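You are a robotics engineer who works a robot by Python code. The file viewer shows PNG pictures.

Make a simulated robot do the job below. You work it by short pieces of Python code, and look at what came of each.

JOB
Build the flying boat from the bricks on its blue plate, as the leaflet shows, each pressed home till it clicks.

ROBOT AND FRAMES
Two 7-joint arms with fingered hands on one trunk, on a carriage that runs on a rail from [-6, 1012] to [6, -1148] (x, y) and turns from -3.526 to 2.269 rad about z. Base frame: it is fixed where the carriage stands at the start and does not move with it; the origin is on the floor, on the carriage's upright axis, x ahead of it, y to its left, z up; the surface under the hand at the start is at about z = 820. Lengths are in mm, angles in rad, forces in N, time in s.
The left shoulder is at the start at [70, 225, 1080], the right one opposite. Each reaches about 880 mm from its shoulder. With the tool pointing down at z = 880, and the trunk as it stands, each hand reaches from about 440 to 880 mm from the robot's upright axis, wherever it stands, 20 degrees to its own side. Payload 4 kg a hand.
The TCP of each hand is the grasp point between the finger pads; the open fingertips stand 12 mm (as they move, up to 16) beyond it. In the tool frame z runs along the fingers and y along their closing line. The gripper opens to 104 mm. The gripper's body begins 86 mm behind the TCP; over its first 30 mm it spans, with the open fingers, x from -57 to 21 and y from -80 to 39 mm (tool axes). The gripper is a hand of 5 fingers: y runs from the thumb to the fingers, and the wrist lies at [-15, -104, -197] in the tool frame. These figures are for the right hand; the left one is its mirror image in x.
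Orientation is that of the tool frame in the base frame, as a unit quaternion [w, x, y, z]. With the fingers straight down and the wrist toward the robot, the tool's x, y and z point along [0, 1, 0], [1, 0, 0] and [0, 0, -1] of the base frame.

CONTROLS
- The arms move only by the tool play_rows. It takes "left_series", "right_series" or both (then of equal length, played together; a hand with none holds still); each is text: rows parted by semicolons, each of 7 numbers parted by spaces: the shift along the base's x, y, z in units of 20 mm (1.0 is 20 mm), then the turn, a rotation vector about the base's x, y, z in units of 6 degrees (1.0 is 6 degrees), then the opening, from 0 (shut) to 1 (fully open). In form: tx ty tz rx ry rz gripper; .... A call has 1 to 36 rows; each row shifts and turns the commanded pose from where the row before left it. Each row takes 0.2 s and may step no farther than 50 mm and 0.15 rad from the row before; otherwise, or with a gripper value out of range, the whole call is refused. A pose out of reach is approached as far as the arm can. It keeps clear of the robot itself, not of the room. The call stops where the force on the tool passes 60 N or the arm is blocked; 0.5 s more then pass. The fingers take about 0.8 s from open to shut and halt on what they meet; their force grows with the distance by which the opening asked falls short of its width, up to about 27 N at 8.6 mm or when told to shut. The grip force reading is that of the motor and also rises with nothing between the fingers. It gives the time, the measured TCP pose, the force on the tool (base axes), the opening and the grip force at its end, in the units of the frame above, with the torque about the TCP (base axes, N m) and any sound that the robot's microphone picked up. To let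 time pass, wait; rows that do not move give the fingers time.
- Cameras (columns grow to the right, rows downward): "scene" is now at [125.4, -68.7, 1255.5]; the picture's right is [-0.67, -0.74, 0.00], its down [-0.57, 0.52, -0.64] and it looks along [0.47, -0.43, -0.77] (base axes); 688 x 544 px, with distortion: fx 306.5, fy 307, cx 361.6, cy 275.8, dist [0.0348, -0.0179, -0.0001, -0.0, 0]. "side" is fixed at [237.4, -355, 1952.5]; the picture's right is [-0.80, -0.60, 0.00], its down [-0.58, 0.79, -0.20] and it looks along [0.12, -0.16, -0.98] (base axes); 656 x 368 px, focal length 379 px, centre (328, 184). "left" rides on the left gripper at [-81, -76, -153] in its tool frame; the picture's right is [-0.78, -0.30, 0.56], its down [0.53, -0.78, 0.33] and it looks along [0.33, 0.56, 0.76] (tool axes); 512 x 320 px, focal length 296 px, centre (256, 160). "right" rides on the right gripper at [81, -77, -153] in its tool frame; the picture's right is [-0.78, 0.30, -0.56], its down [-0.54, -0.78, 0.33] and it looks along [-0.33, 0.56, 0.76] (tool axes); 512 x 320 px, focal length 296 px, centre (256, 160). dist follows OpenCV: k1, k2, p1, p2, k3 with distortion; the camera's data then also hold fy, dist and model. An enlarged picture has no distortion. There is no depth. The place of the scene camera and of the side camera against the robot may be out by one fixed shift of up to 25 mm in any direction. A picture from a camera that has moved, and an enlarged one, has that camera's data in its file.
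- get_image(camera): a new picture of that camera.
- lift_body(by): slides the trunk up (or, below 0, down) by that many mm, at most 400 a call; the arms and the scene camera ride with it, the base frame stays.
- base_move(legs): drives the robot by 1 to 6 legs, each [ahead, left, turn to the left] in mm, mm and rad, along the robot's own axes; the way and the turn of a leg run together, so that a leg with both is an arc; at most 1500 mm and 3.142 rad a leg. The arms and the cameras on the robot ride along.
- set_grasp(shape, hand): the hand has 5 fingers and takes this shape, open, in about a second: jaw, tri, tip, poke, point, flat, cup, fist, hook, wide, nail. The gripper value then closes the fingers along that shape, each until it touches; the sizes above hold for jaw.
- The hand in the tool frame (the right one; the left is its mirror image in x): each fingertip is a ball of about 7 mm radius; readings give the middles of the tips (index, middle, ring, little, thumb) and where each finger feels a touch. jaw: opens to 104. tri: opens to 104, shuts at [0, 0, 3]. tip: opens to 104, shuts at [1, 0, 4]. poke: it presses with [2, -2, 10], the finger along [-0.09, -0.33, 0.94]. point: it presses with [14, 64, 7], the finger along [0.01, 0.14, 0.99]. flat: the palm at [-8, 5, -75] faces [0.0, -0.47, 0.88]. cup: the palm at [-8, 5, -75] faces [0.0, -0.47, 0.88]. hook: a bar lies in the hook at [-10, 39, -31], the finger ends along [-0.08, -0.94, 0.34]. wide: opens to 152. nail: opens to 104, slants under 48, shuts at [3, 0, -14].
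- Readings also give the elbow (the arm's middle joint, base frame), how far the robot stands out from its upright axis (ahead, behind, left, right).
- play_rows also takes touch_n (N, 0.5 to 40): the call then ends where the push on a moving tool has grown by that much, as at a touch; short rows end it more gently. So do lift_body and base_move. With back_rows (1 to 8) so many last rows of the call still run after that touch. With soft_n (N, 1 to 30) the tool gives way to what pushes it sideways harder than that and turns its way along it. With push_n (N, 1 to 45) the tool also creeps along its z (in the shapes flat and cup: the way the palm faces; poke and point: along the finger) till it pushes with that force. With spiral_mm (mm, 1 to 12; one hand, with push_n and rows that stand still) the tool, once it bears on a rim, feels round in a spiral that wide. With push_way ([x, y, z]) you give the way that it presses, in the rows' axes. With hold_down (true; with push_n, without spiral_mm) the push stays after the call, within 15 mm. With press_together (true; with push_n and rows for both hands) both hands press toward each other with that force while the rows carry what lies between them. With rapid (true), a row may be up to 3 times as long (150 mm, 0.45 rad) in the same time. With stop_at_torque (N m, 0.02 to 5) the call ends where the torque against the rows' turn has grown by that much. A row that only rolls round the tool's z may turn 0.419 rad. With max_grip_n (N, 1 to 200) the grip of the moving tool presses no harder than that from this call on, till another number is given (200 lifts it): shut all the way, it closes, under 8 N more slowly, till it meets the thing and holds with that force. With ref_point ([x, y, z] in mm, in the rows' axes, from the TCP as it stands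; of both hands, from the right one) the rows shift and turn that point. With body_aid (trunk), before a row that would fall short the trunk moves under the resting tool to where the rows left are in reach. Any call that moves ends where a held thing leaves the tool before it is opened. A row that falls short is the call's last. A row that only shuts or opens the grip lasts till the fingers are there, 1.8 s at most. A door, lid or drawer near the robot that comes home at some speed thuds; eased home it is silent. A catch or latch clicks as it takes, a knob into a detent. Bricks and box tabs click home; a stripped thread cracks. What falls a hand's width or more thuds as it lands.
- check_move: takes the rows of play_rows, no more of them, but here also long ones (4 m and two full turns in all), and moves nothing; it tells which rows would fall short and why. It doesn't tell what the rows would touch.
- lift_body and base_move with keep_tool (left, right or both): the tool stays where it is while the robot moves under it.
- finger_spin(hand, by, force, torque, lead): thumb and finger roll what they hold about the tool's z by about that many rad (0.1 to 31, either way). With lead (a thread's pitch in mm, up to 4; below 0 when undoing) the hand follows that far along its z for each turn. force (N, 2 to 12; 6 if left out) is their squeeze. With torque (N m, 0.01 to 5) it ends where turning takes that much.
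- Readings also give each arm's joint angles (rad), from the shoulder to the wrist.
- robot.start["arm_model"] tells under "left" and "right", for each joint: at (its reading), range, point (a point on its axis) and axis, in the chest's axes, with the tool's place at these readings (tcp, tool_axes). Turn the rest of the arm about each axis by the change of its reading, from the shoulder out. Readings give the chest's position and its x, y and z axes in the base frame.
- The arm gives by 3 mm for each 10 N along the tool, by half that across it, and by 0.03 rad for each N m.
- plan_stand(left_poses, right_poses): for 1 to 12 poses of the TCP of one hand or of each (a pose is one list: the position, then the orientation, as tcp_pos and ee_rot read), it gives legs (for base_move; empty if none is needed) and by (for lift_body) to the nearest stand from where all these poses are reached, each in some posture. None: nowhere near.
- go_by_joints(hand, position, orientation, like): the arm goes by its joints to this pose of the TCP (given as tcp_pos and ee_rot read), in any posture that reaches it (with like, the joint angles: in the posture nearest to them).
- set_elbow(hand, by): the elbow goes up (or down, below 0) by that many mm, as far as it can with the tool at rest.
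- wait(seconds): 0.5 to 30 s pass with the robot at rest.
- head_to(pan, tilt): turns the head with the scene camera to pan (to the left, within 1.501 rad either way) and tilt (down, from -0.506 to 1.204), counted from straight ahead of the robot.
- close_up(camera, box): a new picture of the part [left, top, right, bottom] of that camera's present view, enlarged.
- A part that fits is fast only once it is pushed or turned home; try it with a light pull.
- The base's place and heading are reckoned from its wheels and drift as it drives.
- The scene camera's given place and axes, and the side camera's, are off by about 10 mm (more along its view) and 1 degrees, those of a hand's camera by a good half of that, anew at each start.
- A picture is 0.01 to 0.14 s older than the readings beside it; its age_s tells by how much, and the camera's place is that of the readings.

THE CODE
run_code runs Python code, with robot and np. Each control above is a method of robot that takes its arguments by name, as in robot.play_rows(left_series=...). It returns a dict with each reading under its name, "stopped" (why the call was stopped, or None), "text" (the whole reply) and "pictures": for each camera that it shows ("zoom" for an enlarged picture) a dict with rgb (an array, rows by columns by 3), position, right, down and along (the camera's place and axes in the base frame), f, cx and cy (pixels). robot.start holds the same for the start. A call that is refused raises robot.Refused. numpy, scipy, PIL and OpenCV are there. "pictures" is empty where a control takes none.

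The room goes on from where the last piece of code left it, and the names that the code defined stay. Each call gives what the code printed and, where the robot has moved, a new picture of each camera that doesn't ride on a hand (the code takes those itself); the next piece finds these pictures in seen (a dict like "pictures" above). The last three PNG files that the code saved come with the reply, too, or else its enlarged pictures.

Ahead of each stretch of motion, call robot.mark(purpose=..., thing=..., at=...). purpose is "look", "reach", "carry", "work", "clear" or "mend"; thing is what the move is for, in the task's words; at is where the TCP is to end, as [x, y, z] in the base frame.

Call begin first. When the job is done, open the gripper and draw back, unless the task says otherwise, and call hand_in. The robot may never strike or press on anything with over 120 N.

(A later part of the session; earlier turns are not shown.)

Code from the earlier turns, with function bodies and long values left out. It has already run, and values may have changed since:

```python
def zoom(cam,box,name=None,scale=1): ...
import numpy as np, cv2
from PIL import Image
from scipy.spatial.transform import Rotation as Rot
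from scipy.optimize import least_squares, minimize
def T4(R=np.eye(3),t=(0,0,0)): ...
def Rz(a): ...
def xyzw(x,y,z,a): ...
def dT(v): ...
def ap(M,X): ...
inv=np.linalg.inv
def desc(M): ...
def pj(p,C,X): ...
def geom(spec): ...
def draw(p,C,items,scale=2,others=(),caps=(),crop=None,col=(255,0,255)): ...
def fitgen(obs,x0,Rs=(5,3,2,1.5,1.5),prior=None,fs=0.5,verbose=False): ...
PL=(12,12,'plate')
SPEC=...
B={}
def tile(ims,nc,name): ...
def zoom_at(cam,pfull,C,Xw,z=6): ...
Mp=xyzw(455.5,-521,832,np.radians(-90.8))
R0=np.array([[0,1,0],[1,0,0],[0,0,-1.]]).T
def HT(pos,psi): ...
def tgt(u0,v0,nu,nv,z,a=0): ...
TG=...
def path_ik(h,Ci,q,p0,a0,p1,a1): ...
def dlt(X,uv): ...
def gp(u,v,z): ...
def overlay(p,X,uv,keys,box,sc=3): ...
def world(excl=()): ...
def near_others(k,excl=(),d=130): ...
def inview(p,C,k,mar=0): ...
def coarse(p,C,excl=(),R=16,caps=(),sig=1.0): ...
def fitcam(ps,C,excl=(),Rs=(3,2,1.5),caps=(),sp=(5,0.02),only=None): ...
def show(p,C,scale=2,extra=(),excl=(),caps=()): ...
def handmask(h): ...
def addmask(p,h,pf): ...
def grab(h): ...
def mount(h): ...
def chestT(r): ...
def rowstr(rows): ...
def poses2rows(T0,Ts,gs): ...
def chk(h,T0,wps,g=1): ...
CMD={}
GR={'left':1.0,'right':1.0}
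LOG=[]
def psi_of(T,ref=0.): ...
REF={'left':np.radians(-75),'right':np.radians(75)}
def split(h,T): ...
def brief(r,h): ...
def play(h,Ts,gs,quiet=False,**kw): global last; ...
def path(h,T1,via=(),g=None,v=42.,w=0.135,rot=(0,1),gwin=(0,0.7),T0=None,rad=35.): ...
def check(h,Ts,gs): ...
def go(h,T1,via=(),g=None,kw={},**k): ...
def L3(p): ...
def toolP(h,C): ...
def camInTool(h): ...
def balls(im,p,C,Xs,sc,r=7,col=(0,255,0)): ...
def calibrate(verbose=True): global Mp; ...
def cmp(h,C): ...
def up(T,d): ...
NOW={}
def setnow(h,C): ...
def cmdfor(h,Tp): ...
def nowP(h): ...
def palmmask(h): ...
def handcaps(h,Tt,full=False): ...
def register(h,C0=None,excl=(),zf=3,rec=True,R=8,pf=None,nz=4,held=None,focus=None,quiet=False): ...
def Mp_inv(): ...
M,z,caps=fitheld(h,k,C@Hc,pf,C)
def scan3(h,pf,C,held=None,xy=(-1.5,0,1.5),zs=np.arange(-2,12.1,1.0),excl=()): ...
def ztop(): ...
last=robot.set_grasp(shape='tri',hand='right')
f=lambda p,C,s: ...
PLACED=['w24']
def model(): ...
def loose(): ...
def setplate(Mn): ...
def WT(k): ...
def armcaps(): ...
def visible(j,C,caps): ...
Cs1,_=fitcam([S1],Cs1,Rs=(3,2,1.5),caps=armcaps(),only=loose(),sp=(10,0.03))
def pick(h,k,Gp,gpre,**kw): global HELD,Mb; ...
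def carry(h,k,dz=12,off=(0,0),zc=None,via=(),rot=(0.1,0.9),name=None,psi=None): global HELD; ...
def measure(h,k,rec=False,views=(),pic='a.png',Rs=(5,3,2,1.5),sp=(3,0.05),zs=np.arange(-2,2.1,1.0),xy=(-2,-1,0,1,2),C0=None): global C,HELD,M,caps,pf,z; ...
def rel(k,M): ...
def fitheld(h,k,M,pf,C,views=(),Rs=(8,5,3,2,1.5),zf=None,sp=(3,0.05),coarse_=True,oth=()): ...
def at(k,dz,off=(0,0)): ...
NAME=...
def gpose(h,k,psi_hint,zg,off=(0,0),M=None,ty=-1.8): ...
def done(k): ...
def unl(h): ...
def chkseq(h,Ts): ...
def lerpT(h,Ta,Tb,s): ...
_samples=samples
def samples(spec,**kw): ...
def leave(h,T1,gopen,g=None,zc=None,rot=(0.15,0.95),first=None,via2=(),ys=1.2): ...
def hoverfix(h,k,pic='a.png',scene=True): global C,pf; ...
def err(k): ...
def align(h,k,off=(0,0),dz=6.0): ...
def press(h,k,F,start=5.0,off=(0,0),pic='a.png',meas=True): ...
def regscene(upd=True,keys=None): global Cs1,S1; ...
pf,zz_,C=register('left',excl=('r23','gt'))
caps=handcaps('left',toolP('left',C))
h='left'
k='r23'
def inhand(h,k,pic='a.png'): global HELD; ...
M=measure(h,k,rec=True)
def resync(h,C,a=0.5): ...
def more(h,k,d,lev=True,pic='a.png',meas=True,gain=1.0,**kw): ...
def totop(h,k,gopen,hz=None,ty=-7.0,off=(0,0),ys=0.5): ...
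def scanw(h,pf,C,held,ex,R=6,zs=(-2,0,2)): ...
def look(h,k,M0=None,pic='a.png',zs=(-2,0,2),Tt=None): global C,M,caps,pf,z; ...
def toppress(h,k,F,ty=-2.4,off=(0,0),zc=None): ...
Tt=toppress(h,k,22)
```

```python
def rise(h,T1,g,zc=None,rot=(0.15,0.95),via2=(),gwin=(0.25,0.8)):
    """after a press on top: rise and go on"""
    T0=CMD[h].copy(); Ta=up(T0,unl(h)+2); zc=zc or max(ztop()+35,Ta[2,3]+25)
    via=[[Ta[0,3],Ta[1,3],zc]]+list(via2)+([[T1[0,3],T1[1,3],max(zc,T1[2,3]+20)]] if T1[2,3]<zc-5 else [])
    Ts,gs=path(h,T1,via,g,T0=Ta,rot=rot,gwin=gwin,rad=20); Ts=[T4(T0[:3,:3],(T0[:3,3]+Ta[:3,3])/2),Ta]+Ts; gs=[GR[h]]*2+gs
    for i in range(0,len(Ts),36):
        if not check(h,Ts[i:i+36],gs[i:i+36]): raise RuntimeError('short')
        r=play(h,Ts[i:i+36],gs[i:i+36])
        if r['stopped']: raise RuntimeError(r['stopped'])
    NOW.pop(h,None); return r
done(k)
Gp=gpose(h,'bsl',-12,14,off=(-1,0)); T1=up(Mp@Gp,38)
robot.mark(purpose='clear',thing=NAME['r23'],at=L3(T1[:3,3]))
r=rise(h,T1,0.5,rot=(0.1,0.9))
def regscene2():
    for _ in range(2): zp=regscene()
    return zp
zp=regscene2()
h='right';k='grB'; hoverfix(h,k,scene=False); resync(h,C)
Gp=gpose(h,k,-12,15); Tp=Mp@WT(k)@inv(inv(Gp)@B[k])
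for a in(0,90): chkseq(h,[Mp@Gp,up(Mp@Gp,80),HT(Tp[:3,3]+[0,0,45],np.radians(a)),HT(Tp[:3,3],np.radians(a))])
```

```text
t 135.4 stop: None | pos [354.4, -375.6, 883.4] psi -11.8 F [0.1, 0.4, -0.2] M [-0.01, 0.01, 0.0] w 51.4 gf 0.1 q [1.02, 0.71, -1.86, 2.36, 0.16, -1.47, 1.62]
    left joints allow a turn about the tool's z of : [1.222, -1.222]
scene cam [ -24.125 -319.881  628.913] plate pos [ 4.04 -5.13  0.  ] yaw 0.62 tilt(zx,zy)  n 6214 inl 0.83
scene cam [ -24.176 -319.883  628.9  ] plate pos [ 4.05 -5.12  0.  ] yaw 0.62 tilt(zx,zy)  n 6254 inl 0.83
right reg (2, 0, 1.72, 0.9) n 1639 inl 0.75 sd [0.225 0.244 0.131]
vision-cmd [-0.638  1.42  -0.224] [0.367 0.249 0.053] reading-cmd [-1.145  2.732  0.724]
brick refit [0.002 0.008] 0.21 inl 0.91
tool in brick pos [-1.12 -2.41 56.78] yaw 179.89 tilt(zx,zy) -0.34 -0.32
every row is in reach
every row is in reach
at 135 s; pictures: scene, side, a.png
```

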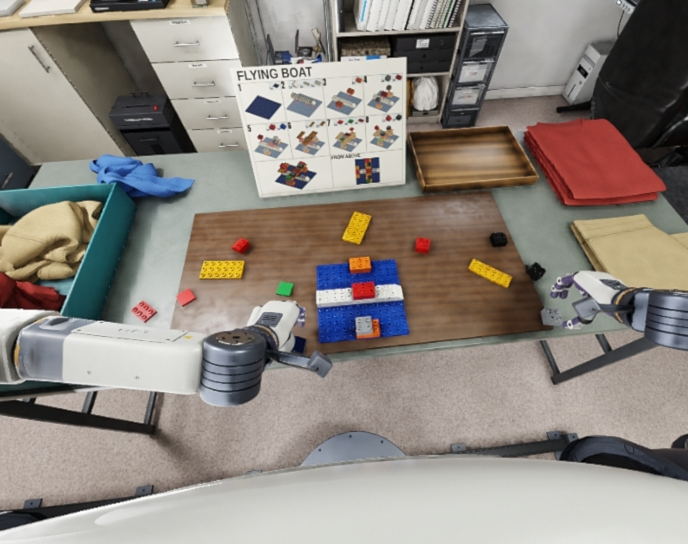

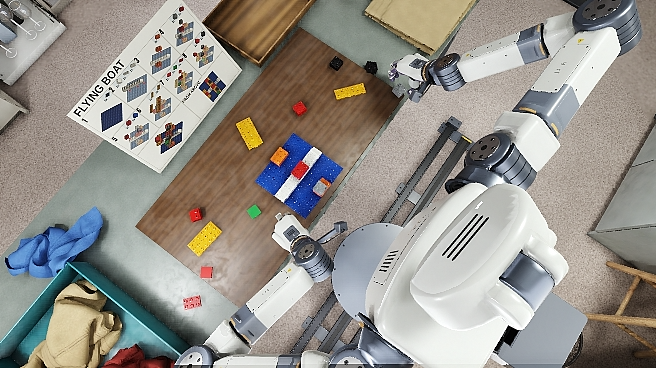

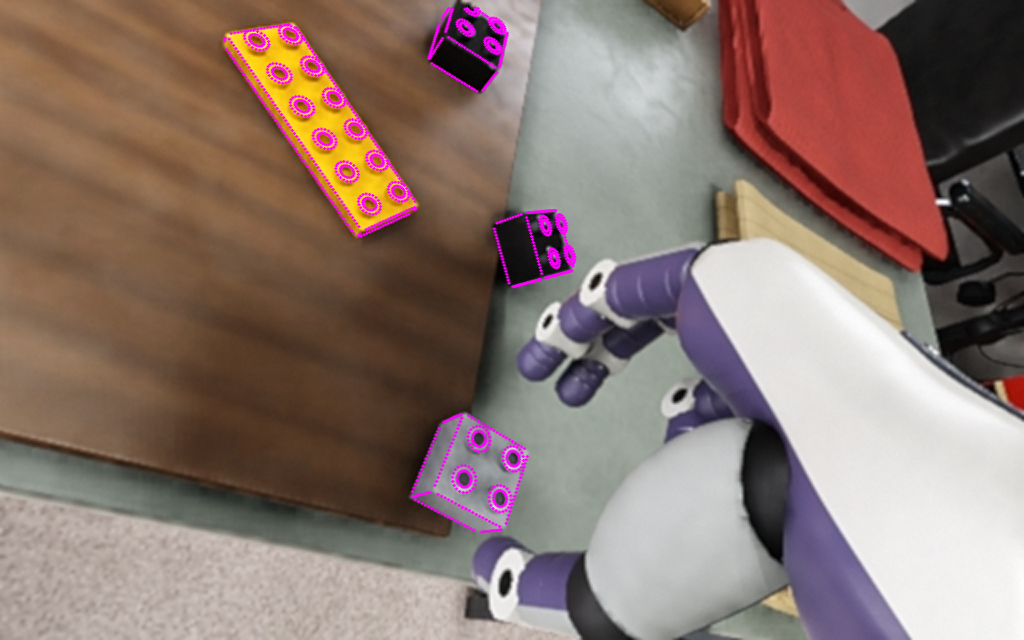

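```python
robot.mark(purpose='reach',thing=NAME[k],at=L3((Mp@Gp)[:3,3]))
r=pick(h,k,gpose(h,k,-12,15,ty=-1.3),0.42,max_grip_n=19); inhand(h,k,pic=None)
NOW.pop(h); r=carry(h,k,dz=10,psi=0,zc=915)
M=measure(h,k,rec=True,xy=(-3,-2,-1,0,1,2,3)); calibrate(False); cmp(h,C); resync(h,C); align(h,k)
```

```text
t 137.5 stop: None | pos [360.0, -925.3, 846.6] psi -11.6 F [0.1, 0.0, 1.0] M [-0.04, 0.04, 0.0] w 30.5 gf 19.2 q [0.52, 1.65, -1.45, 2.06, -0.01, -0.54, 1.76]
    left_mean force : [-0.22, -0.21, 0.23]
    right_mean force : [0.06, 0.27, 0.06]
    right_touch : [[9.5, 16.8, 3.3], [-8.7, 17.2, 3.4], None, None, [-0.5, -13.8, 1.5]]
    right joints allow a turn about the tool's z of : [2.269, -5.411]
[[9.4, 21.6, 3.4], [-7.9, 22.2, 2.6], [1.4, -18.8, 2.5]]
held fit n 383 inl 0.71 med 0.32 sd [0.136 0.151 0.209] [0.192 0.177 0.129]
  moved in hand pos [ 0.55  0.49 -0.78] yaw -0.39 tilt(zx,zy) 0.16 0.93 | tool in brick [-0.577 -2.055 15.747]
psi -11.718952360245767 -> 0.09286684226378243
t 141.0 stop: None | pos [531.2, -515.3, 884.0] psi 0.2 F [0.5, -0.3, -0.5] M [0.03, 0.0, 0.01] w 27.5 gf 18.8 q [0.8, 0.49, -1.27, 1.84, 0.28, -1.42, 1.25]
    right_touch : [[9.1, 16.4, 4.2], [-7.5, 17.4, 2.4], None, None, [-0.6, -14.9, 2.7]]
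    right joints allow a turn about the tool's z of : [0.873, -3.84]
[[8.8, 20.6, 4.3], [-7.8, 21.3, 4.1], [-0.3, -20.0, 1.8]]
scan [1.76 0.   1.   0.  ] right reg None n 2763 inl 0.79 sd [0.241 0.195 0.084]
held fit n 385 inl 0.75 med 0.26 sd [0.143 0.15  0.216] [0.171 0.168 0.121]
  vs target pos [-1.11  0.65 11.08] yaw 1.26 tilt(zx,zy) 1.51 -0.31 | moved in hand pos [-0.58 -0.18 -0.05] yaw 1.10 tilt(zx,zy) 1.53 -0.46
vision-cmd [0.928 0.704 1.057] [-0.022  0.129  0.164] reading-cmd [0.764 1.784 1.197]
t 141.5 stop: None | pos [529.7, -517.4, 878.5] psi -1.1 F [0.4, 0.0, 0.3] M [-0.03, -0.01, 0.02] w 27.5 gf 18.7 q [0.8, 0.47, -1.28, 1.83, 0.26, -1.45, 1.26]
    right_touch : [[9.3, 16.4, 4.2], [-8.3, 17.4, 3.1], None, None, [1.2, -14.9, 2.2]]
    right joints allow a turn about the tool's z of : [0.873, -4.014]
scan [ 1.8  1.   0.  -1. ] right reg None n 2648 inl 0.78 sd [0.221 0.186 0.08 ]
held fit n 378 inl 0.76 med 0.27 sd [0.14  0.145 0.204] [0.178 0.165 0.123]
  vs target pos [ 0.56 -0.4   5.93] yaw -0.41 tilt(zx,zy) 0.39 -0.05 | moved in hand pos [-0.05 -0.06  0.26] yaw -0.47 tilt(zx,zy) -0.05 0.26
at 142 s; pictures: scene, side, a.png
```

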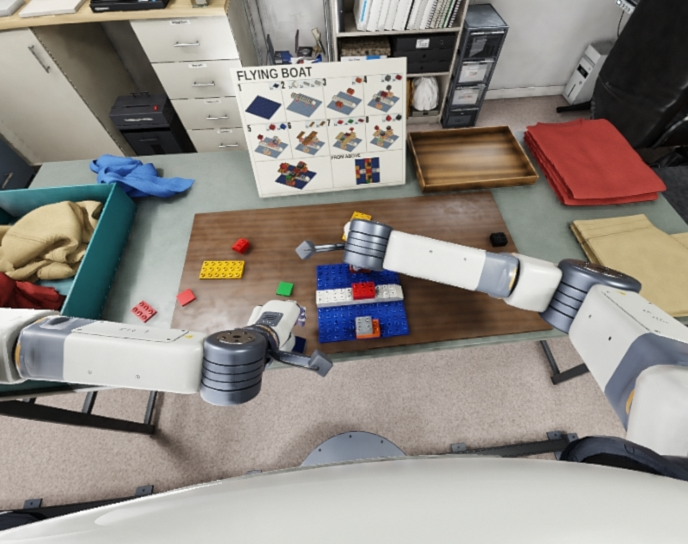

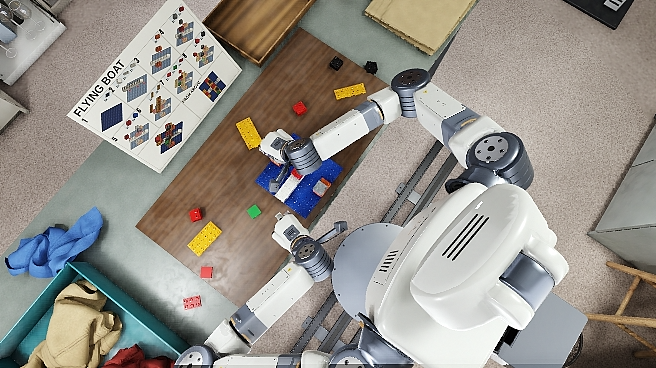

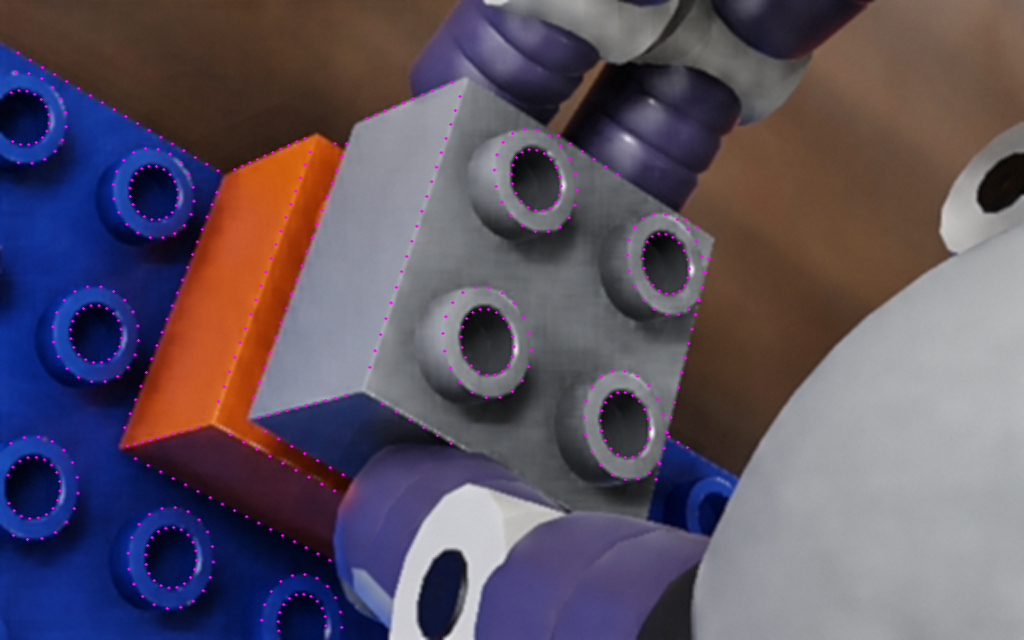

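```python
r=press(h,k,19)
```

```text
t 144.4 stop: None | pos [531.0, -516.3, 871.6] psi -0.5 F [-0.4, -1.8, 14.4] M [0.01, 0.01, 0.07] w 27.5 gf 18.6 q [0.8, 0.47, -1.3, 1.81, 0.24, -1.42, 1.27]
    left_mean force : [-0.03, 0.26, -0.27]
    right_mean force : [-0.25, -2.77, 15.17]
    right_touch : [[7.9, 16.9, 4.0], [-9.2, 17.2, 3.6], None, None, [0.0, -15.2, 1.8]]
    right joints allow a turn about the tool's z of : [1.92, -3.84]
    heard : click
[[8.0, 21.2, 4.1], [-9.4, 21.2, 2.4], [0.2, -18.8, 2.4]]
scan [ 1.78 -1.    0.    0.  ] right reg None n 2452 inl 0.79 sd [0.221 0.172 0.071]
held fit n 320 inl 0.71 med 0.30 sd [0.247 0.252 0.337] [0.244 0.18  0.143]
  vs target pos [ 0.45  0.46 -0.67] yaw 0.38 tilt(zx,zy) -0.19 -0.09 | moved in hand pos [0.99 0.02 1.15] yaw 0.42 tilt(zx,zy) -0.11 0.46
at 144 s; pictures: scene, side, a.png
```

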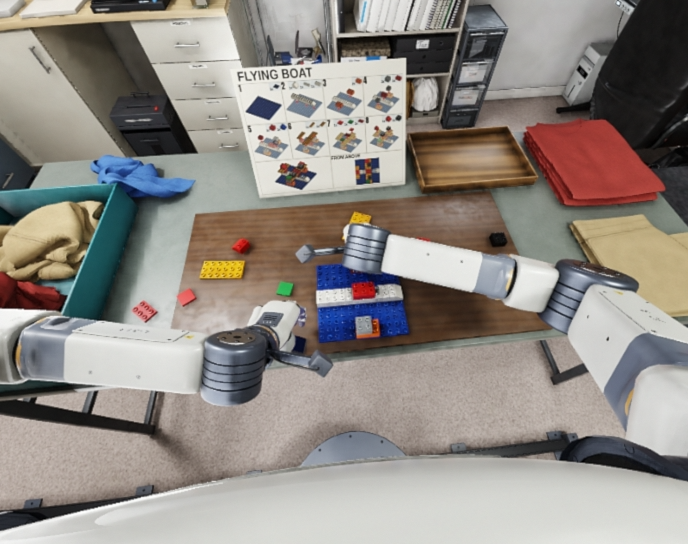

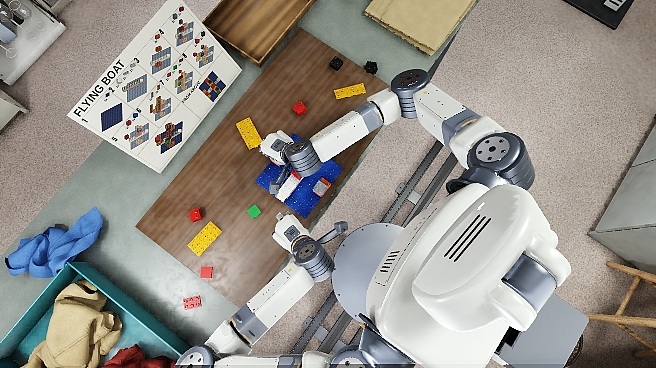

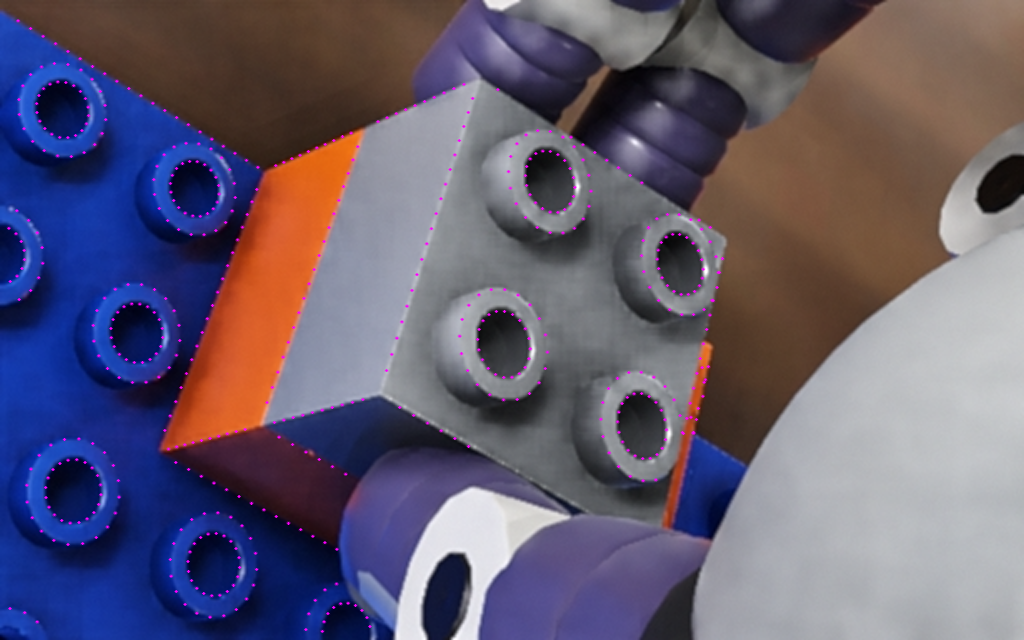

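```python
done(k)
Gp=gpose(h,'r22',72,15,ty=-1.3); T1=up(Mp@Gp,38)
robot.mark(purpose='clear',thing=NAME['grB'],at=L3(T1[:3,3]))
r=leave(h,T1,0.48,g=0.5,rot=(0.12,0.92))
h='left';k='bsl'; hoverfix(h,k); resync(h,C)
z=addmask(zoom_at(h,pf,C,B[k][:3,3]+[0,0,8],z=3.5),h,pf); im=draw(z,C,[(SPEC[k],B[k])],caps=handcaps(h,toolP(h,C))); Image.fromarray((255*(im/255.)**0.55).astype(np.uint8)).save('b.png')
```

```text
t 148.3 stop: None | pos [574.8, -687.0, 884.3] psi 71.2 F [-0.8, 0.3, -1.5] M [-0.01, 0.0, 0.0] w 51.8 gf 0.1 q [0.98, 0.86, -1.25, 1.39, 1.76, -0.92, -0.96]
    right joints allow a turn about the tool's z of : [3.665, -2.094]
scene cam [ -24.293 -319.943  629.512] plate pos [ 3.98 -5.22  0.  ] yaw 0.63 tilt(zx,zy)  n 6236 inl 0.83
left reg (-2, 3, 1.61, 0.86) n 2804 inl 0.78 sd [0.103 0.101 0.056]
vision-cmd [ 0.868 -2.901 -0.652] [ 0.287 -0.503 -0.095] reading-cmd [ 0.586 -2.7   -0.163]
brick refit [ 0.984 -0.101] -0.17 inl 0.65
tool in brick pos [ 0.73 -0.23 51.31] yaw -179.91 tilt(zx,zy) -0.40 0.43
at 148 s; pictures: scene, side, a.png, b.png
```

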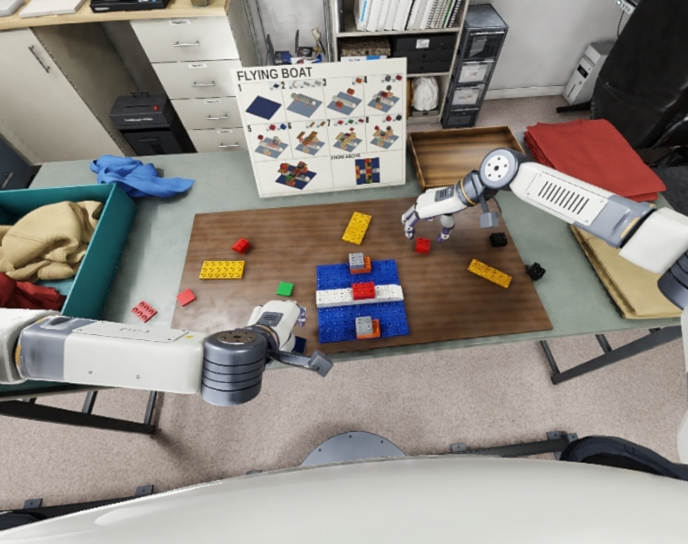

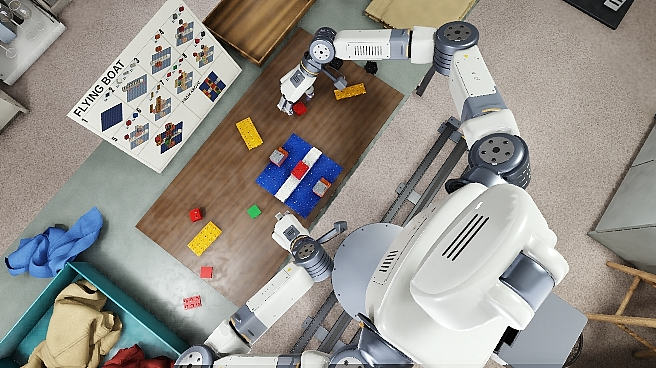

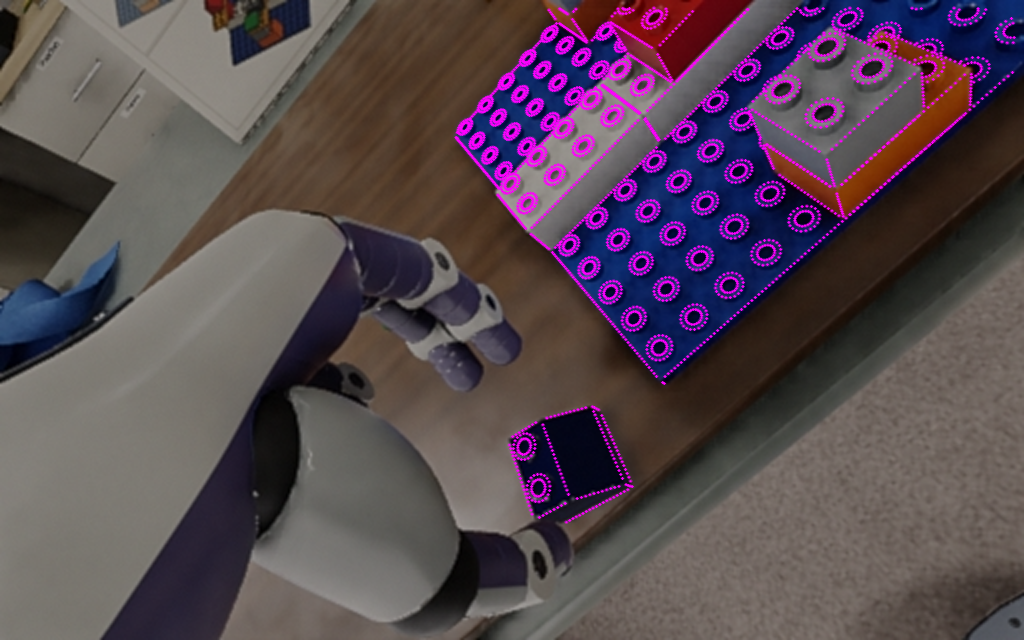

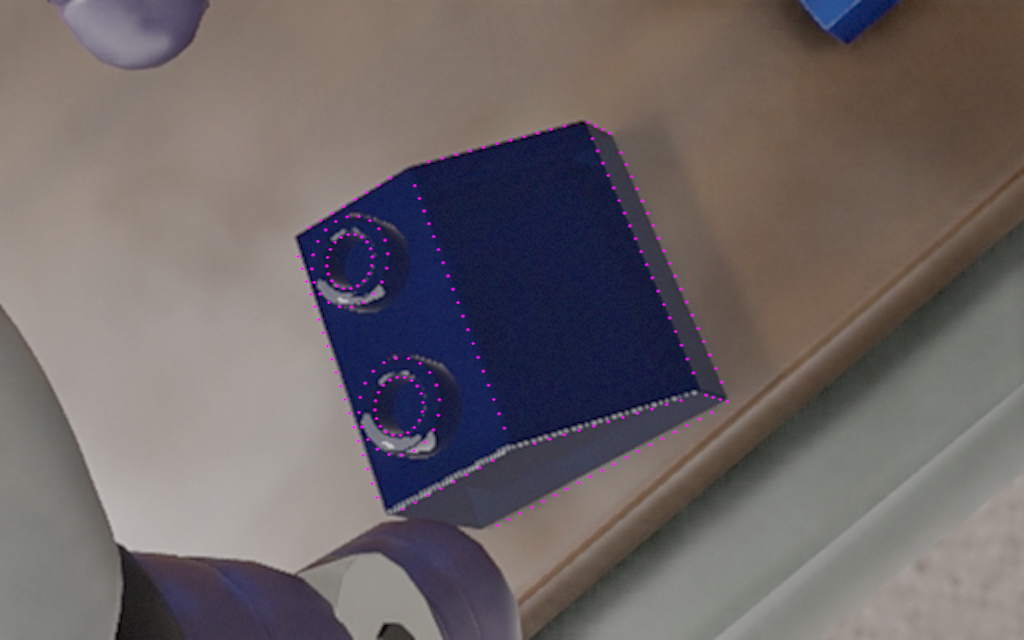

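```python
NOSTUD=[False]
def samples(spec,**kw):
    X,Tn,K=_samples(spec,**kw)
    if spec==PL: ok=K!=3; return X[ok],Tn[ok],K[ok]
    if spec is SPEC['bsl'] : ok=(K==0)|(K==3); return X[ok],Tn[ok],K[ok]
    return X,Tn,K
SPEC['bsl']=tuple([2,2,'slope'])
_go=go
def go(h,T1,via=(),g=None,kw={},settle=1,**k):
    Ts,gs=path(h,T1,via,g,**k); Ts+=[T1]*settle; gs+=[gs[-1]]*settle
    for i in range(0,len(Ts),36):
        if not check(h,Ts[i:i+36],gs[i:i+36]): raise RuntimeError('short')
        r=play(h,Ts[i:i+36],gs[i:i+36],**kw)
        if r['stopped'] and 'touch_n' not in kw: raise RuntimeError('stopped '+str(r['stopped']))
    return r
Gp=gpose(h,k,-12,14.5,off=(-1,0),ty=-1.0)
robot.mark(purpose='reach',thing=NAME[k],at=L3((Mp@Gp)[:3,3]))
r=pick(h,k,Gp,0.42,max_grip_n=19); inhand(h,k,pic=None)
NOW.pop(h); r=carry(h,k,dz=10,off=(5,0),zc=912)
M=measure(h,k,rec=True,xy=(-3,-2,-1,0,1,2,3)); calibrate(False); cmp(h,C); resync(h,C)
im=np.array(Image.open('a.png')); Image.fromarray((255*(im/255.)**0.6).astype(np.uint8)).save('a.png')
```

```text
t 150.8 stop: None | pos [352.5, -374.3, 847.1] psi -11.8 F [0.3, 0.4, 0.2] M [-0.03, 0.02, 0.02] w 27.5 gf 18.6 q [0.97, 0.7, -1.9, 2.27, 0.09, -1.38, 1.65]
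    left_mean force : [0.12, -0.07, 0.42]
    left_touch : [[-8.8, 15.9, 4.3], [8.9, 15.9, 2.5], None, None, [-0.1, -15.1, 2.1]]
    right_mean force : [-0.17, 0.31, -0.09]
    left joints allow a turn about the tool's z of : [1.222, -1.396]
[[-9.5, 20.7, 4.2], [8.2, 21.0, 3.3], [-0.3, -19.7, 1.8]]
held fit n 201 inl 0.97 med 0.16 sd [0.169 0.172 0.224] [0.354 0.43  0.174]
  moved in hand pos [-0.7   0.38 -0.77] yaw 0.41 tilt(zx,zy) 0.64 1.68 | tool in brick [-0.484 -1.823 15.22 ]
psi -11.815477872494778 -> -0.7026414587304779
t 153.3 stop: stopped in row 11 (left hand): the held thing left the tool; the commanded pose is now the measured one | pos [447.6, -566.5, 900.8] psi -0.9 F [0.6, -0.4, 1.1] M [-0.03, -0.03, 0.01] w 4.5 gf 0.0 q [1.05, 0.07, -1.66, 1.76, 0.37, -1.63, 1.68]
    left joints allow a turn about the tool's z of : [1.396, -1.571]
    stopped in row 11 (left hand) : the held thing left the tool; the commanded pose is now the measured one
Traceback (most recent call last):
  File "code71", line 20, in <module>
    NOW.pop(h); r=carry(h,k,dz=10,off=(5,0),zc=912)
                  ~~~~~^^^^^^^^^^^^^^^^^^^^^^^^^^^^
  File "code37", line 16, in carry
    r=go(h,T1,via=[[p0[0],p0[1],zc]]+list(via)+[[T1[0,3],T1[1,3],zc]],rot=rot,rad=28); print(np.array(r[h+'_fingertips'])[[0,1,4]].tolist()); return r
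  File "code71", line 15, in go
    if r['stopped'] and 'touch_n' not in kw: raise RuntimeError('stopped '+str(r['stopped']))
                                             ^^^^^^^^^^^^^^^^^^^^^^^^^^^^^^^^^^^^^^^^^^^^^^^^
RuntimeError: stopped stopped in row 11 (left hand): the held thing left the tool; the commanded pose is now the measured one
at 153 s; pictures: scene, side, 595_zoom.png
```

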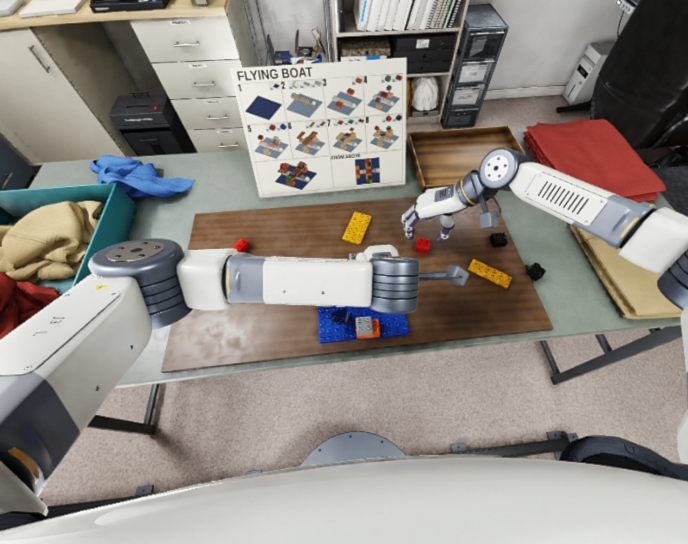

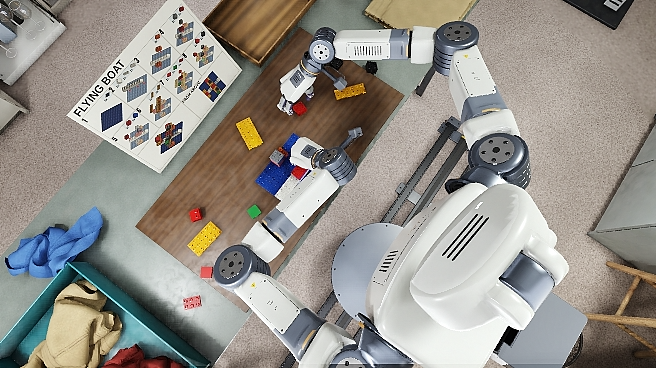

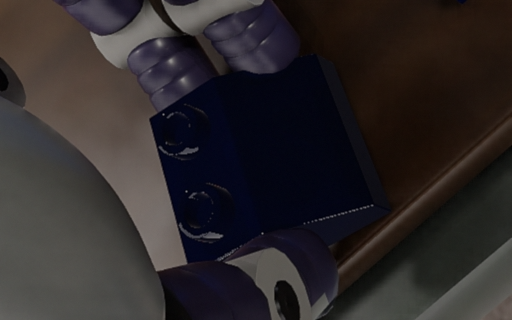

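```python
print(LOG[-1]['left_fingertips'],LOG[-1].get('heard'))
zq=zoom('scene',[300,280,400,360]); Image.fromarray((255*(cv2.resize(zq['rgb'],None,fx=1.6,fy=1.6,interpolation=cv2.INTER_CUBIC)/255.)**0.7).astype(np.uint8)).save('a.png')
pfl=grab('left'); pfr=grab('right'); tile([draw(pfl,np.eye(4),[]),draw(pfr,np.eye(4),[])],1,'b.png')
```

```text
[[-9.2, 10.7, 3.1], [9.7, 8.6, 3.9], [25.4, -7.0, -56.0], [35.6, -8.1, -61.2], [0.6, -10.4, 2.7]] None
at 153 s; pictures: a.png, b.png
```

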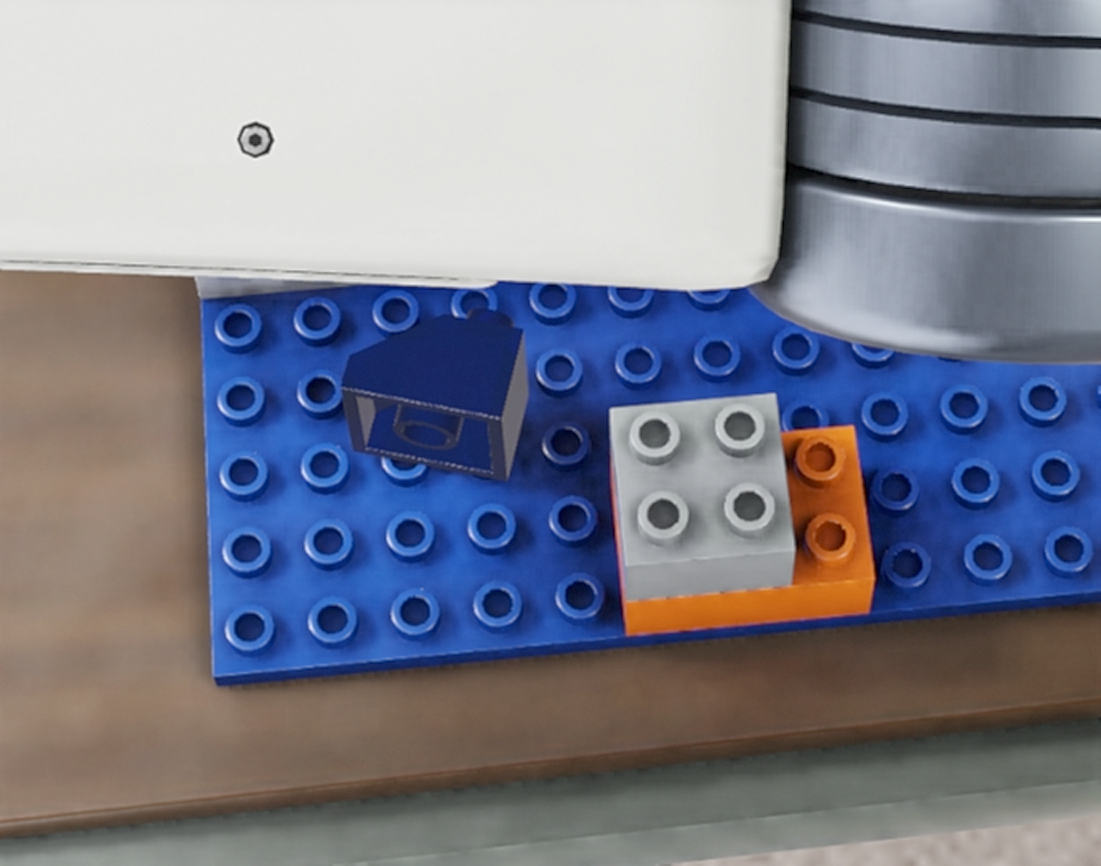

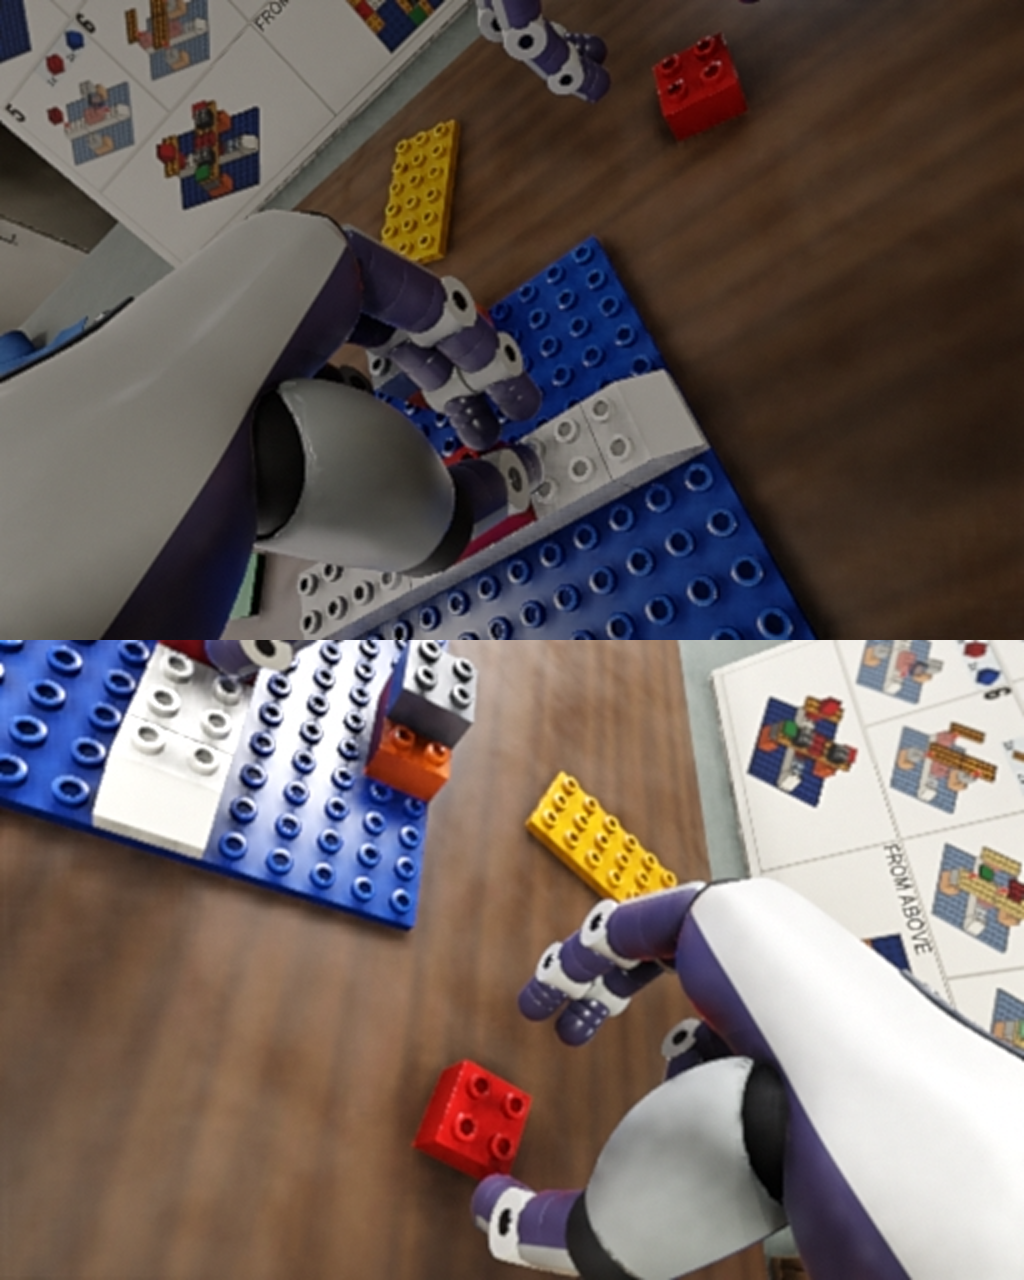

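```python
zp=regscene(); a=15.8
X=np.array([(-a,a,0),(a,a,0),(a,a,6.85),(0,a,19.2),(-a,a,19.2),(-a,-a,0),(a,-a,0),(-a,-a,19.2)]); uv=np.array([(502,419),(342,388),(349,356),(441,316),(523,329),(508,479),(355,452),(529,393)])/1.6
M0=T4(np.array([[-1,0,0],[0,0,1],[0,1,0.]]).T,(-48,-62,26))
s=least_squares(lambda x:np.r_[(pj(zq,Cs1,ap(M0@dT(x),X))-uv).ravel(),((M0@dT(x))[2,3]-26)/1.0],np.zeros(6)); Ms_=M0@dT(s.x); print(Ms_,np.abs(s.fun).max())
x,i=fitgen(lambda x:[(zq,Cs1,SPEC['bsl'],Ms_@dT(x),(),(),dict(step=0.8))],np.zeros(6),Rs=(2,1.5),prior=lambda x:np.r_[((Ms_@dT(x))[2,3]-26)/0.7]); Ms_=Ms_@dT(x); print(Ms_,i)
B['bsl']=Ms_; print('in plate',ap(inv(B['pl'])@Ms_,X).round(1))
im=draw(zq,Cs1,[(SPEC['bsl'],Ms_)]+[(SPEC[j],B[j]) for j in('pl','grA','orA')],scale=2); Image.fromarray((255*(im/255.)**0.7).astype(np.uint8)).save('a.png')
```

```text
scene cam [ -22.914 -319.049  630.638] plate pos [ 4.16 -5.04  0.  ] yaw 0.58 tilt(zx,zy)  n 2019 inl 0.92
[[ -0.96   -0.002   0.28  -46.459]
 [  0.28   -0.008   0.96  -63.703]
 [ -0.      1.      0.008  25.505]
 [  0.      0.      0.      1.   ]] 1.587233622282156
[[ -0.957  -0.003   0.289 -46.568]
 [  0.289  -0.01    0.957 -63.962]
 [  0.      1.      0.01   25.949]
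 [  0.      0.      0.      1.   ]] {'n': 274, 'med': 0.20132051520149782, 'inl': 0.916058394160584, 'sd': array([0.109, 0.667, 0.274, 0.005, 0.005, 0.003])}
in plate [[-36.3 -63.3  41.7]
 [-66.4 -53.8  41.8]
 [-64.4 -47.3  41.8]
 [-45.6 -40.2  41.9]
 [-30.5 -45.   41.9]
 [-36.2 -63.   10.1]
 [-66.4 -53.5  10.2]
 [-30.5 -44.6  10.3]]
at 153 s; pictures: a.png
```

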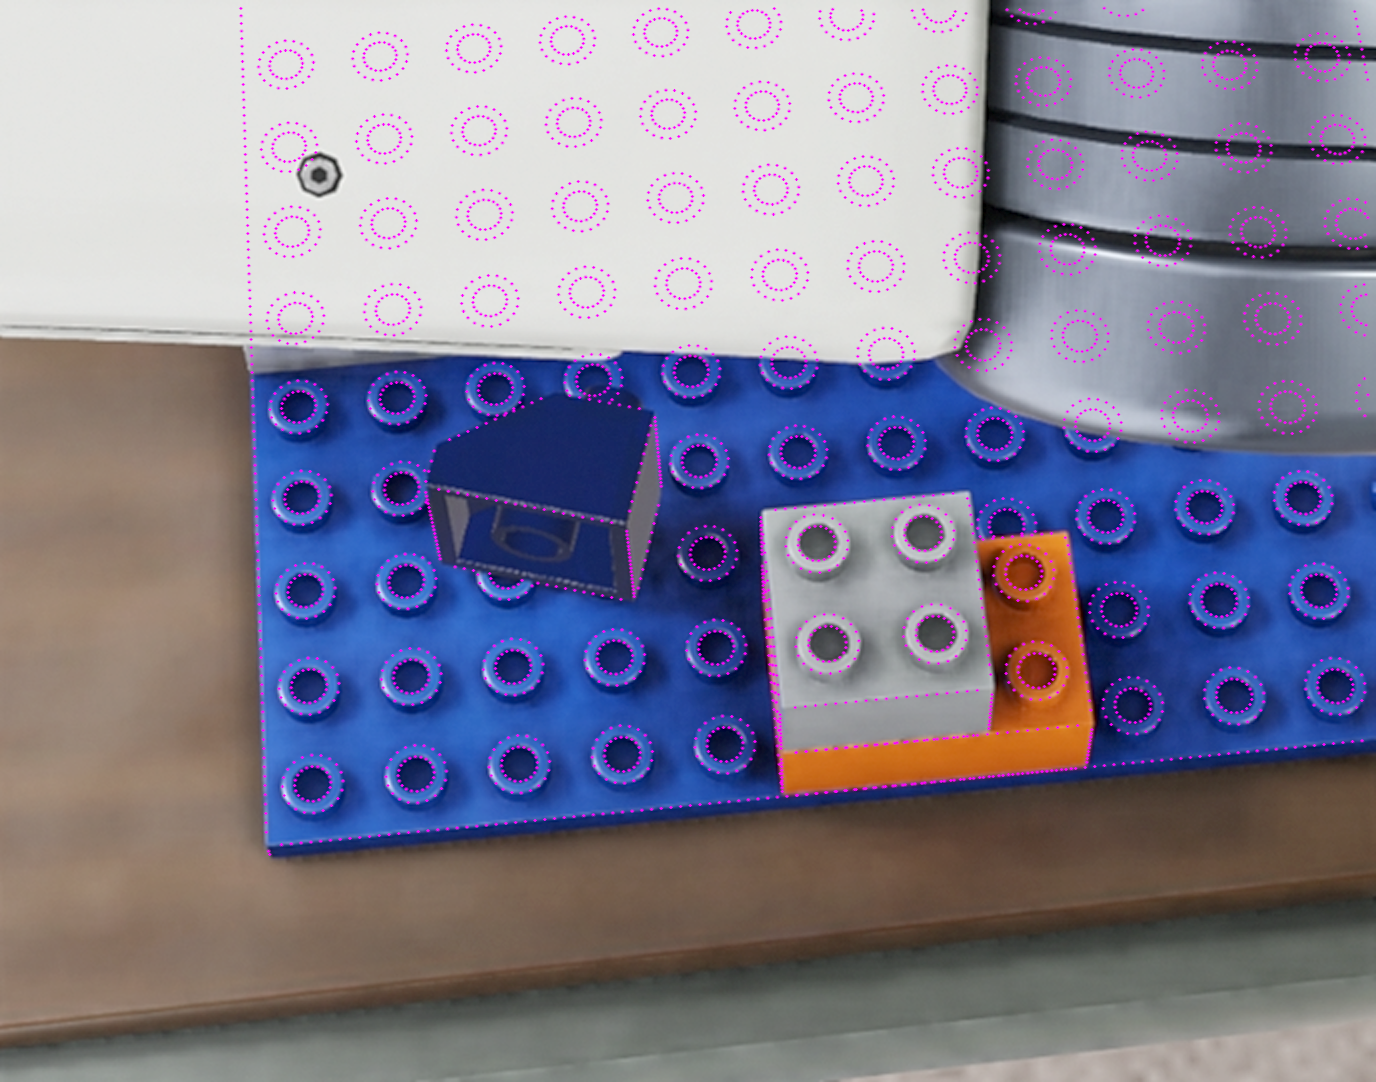

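```python
h='left';k='bsl'
def pinch_pose(Mk,lean=15,py=9,pz=3.7,shift=0.):
    ty=-Mk[:3,0]; tz0=-Mk[:3,1]; tx0=np.cross(ty,tz0); R=np.c_[tx0,ty,tz0]
    # lean the wrist toward the brick's stud side
    best=max((Rot.from_rotvec(ty*np.radians(s*lean)).as_matrix()@R for s in(1,-1)),key=lambda A:-A[:,2]@Mk[:3,2])
    return T4(best,ap(Mk,(0,py,pz)))@T4(t=(0,shift,-3.5))
Gp=pinch_pose(B[k]); a_,t_=split(h,Mp@Gp); print(np.degrees(a_),np.degrees(t_),(Mp@Gp)[:3,3])
H0=inv(Gp)@B[k]
def release_pose(Hh,xy=(450,-250),nose=165,tot=60):
    Mk=T4(Rz(np.radians(nose))@Rot.from_rotvec([np.radians(90-tot),0,0]).as_matrix(),(xy[0],xy[1],0))
    zmin=ap(Mk,[(i*15.8,j*15.8,0) for i in(-1,1) for j in(-1,1)])[:,2].min(); Mk[2,3]+=(Mp@xyzw(*(inv(Mp)@[xy[0],xy[1],832,1])[:2],0,0))[2,3]-zmin
    return Mk@inv(Hh)
Tr=release_pose(H0); a_,t_=split(h,Tr); print(np.degrees(a_),np.degrees(t_),Tr[:3,3],'camera',(Tr@camInTool(h))[:3,3],'wrist',ap(Tr,(15,-104,-197)))
T1=up(Mp@Gp,32)
def lerpT(h,Ta,Tb,s):
    a0,t0=split(h,Ta); a1,t1=split(h,Tb); return T4(Rot.from_rotvec(t0*(1-s)+t1*s).as_matrix()@Rz(a0*(1-s)+a1*s)@R0,Ta[:3,3]*(1-s)+Tb[:3,3]*s)
chkseq(h,[lerpT(h,up(CMD[h],10),up(T1,15),s) for s in(.33,.66,1)]+[Mp@Gp,T1]+[lerpT(h,T1,up(Tr,40),s) for s in(.25,.5,.75,1)]+[Tr])
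robot.mark(purpose='mend',thing=NAME[k],at=L3((Mp@Gp)[:3,3]))
last=robot.set_grasp(shape='tip',hand='left'); GR[h]=1.0; print(last['left_fingertips'])
p0=CMD[h][:3,3]; r=go(h,T1,via=[[p0[0]-10,p0[1]+20,915],T1[:3,3]+[0,0,22]],g=0.42,rot=(0.05,0.85),gwin=(0,0.5)); print(r['left_fingertips'])
NOW.pop(h,None); pf,zz_,C=register(h,excl=tuple(loose()),R=10); cmp(h,C); resync(h,C,0.7)
Image.fromarray((255*(show(pf,C,caps=handcaps(h,toolP(h,C)))/255.)**0.7).astype(np.uint8)).save('a.png')
zq=zoom('scene',[290,240,410,340],'b.png',1.7)
```

```text
-107.67769258874944 [ 4.522 13.747  0.   ] [ 398.721 -467.005  870.189]
-15.000000000000034 [ 43.467 -11.647   0.   ] [ 447.821 -258.132  850.343] camera [ 332.641 -399.284  899.891] wrist [ 314.056 -355.523 1000.249]
every row is in reach
[[-0.9, 56.5, 3.0], [8.3, -6.3, -44.7], [25.4, -7.0, -54.8], [35.6, -8.1, -61.2], [0.3, -57.3, 1.8]]
t 158.0 stop: None | pos [399.3, -466.9, 901.4] psi -107.9 F [0.3, -0.2, -0.3] M [0.0, -0.04, 0.0] w 43.8 gf 0.0 q [1.22, 0.45, -1.67, 1.61, 1.91, -1.03, -0.85]
    left joints allow a turn about the tool's z of : [2.443, -3.316]
[[0.2, 29.5, 3.9], [8.2, -4.1, -47.2], [25.4, -7.0, -54.8], [35.6, -8.1, -61.2], [-0.2, -30.1, 3.4]]
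left reg (-1, 1, 1.62, 0.85) n 1780 inl 0.75 sd [0.192 0.205 0.076]
vision-cmd [-0.553 -0.376 -0.599] [-0.212  0.209 -0.161] reading-cmd [ 0.579  0.105 -0.789]
at 158 s; pictures: scene, side, a.png, b.png
```

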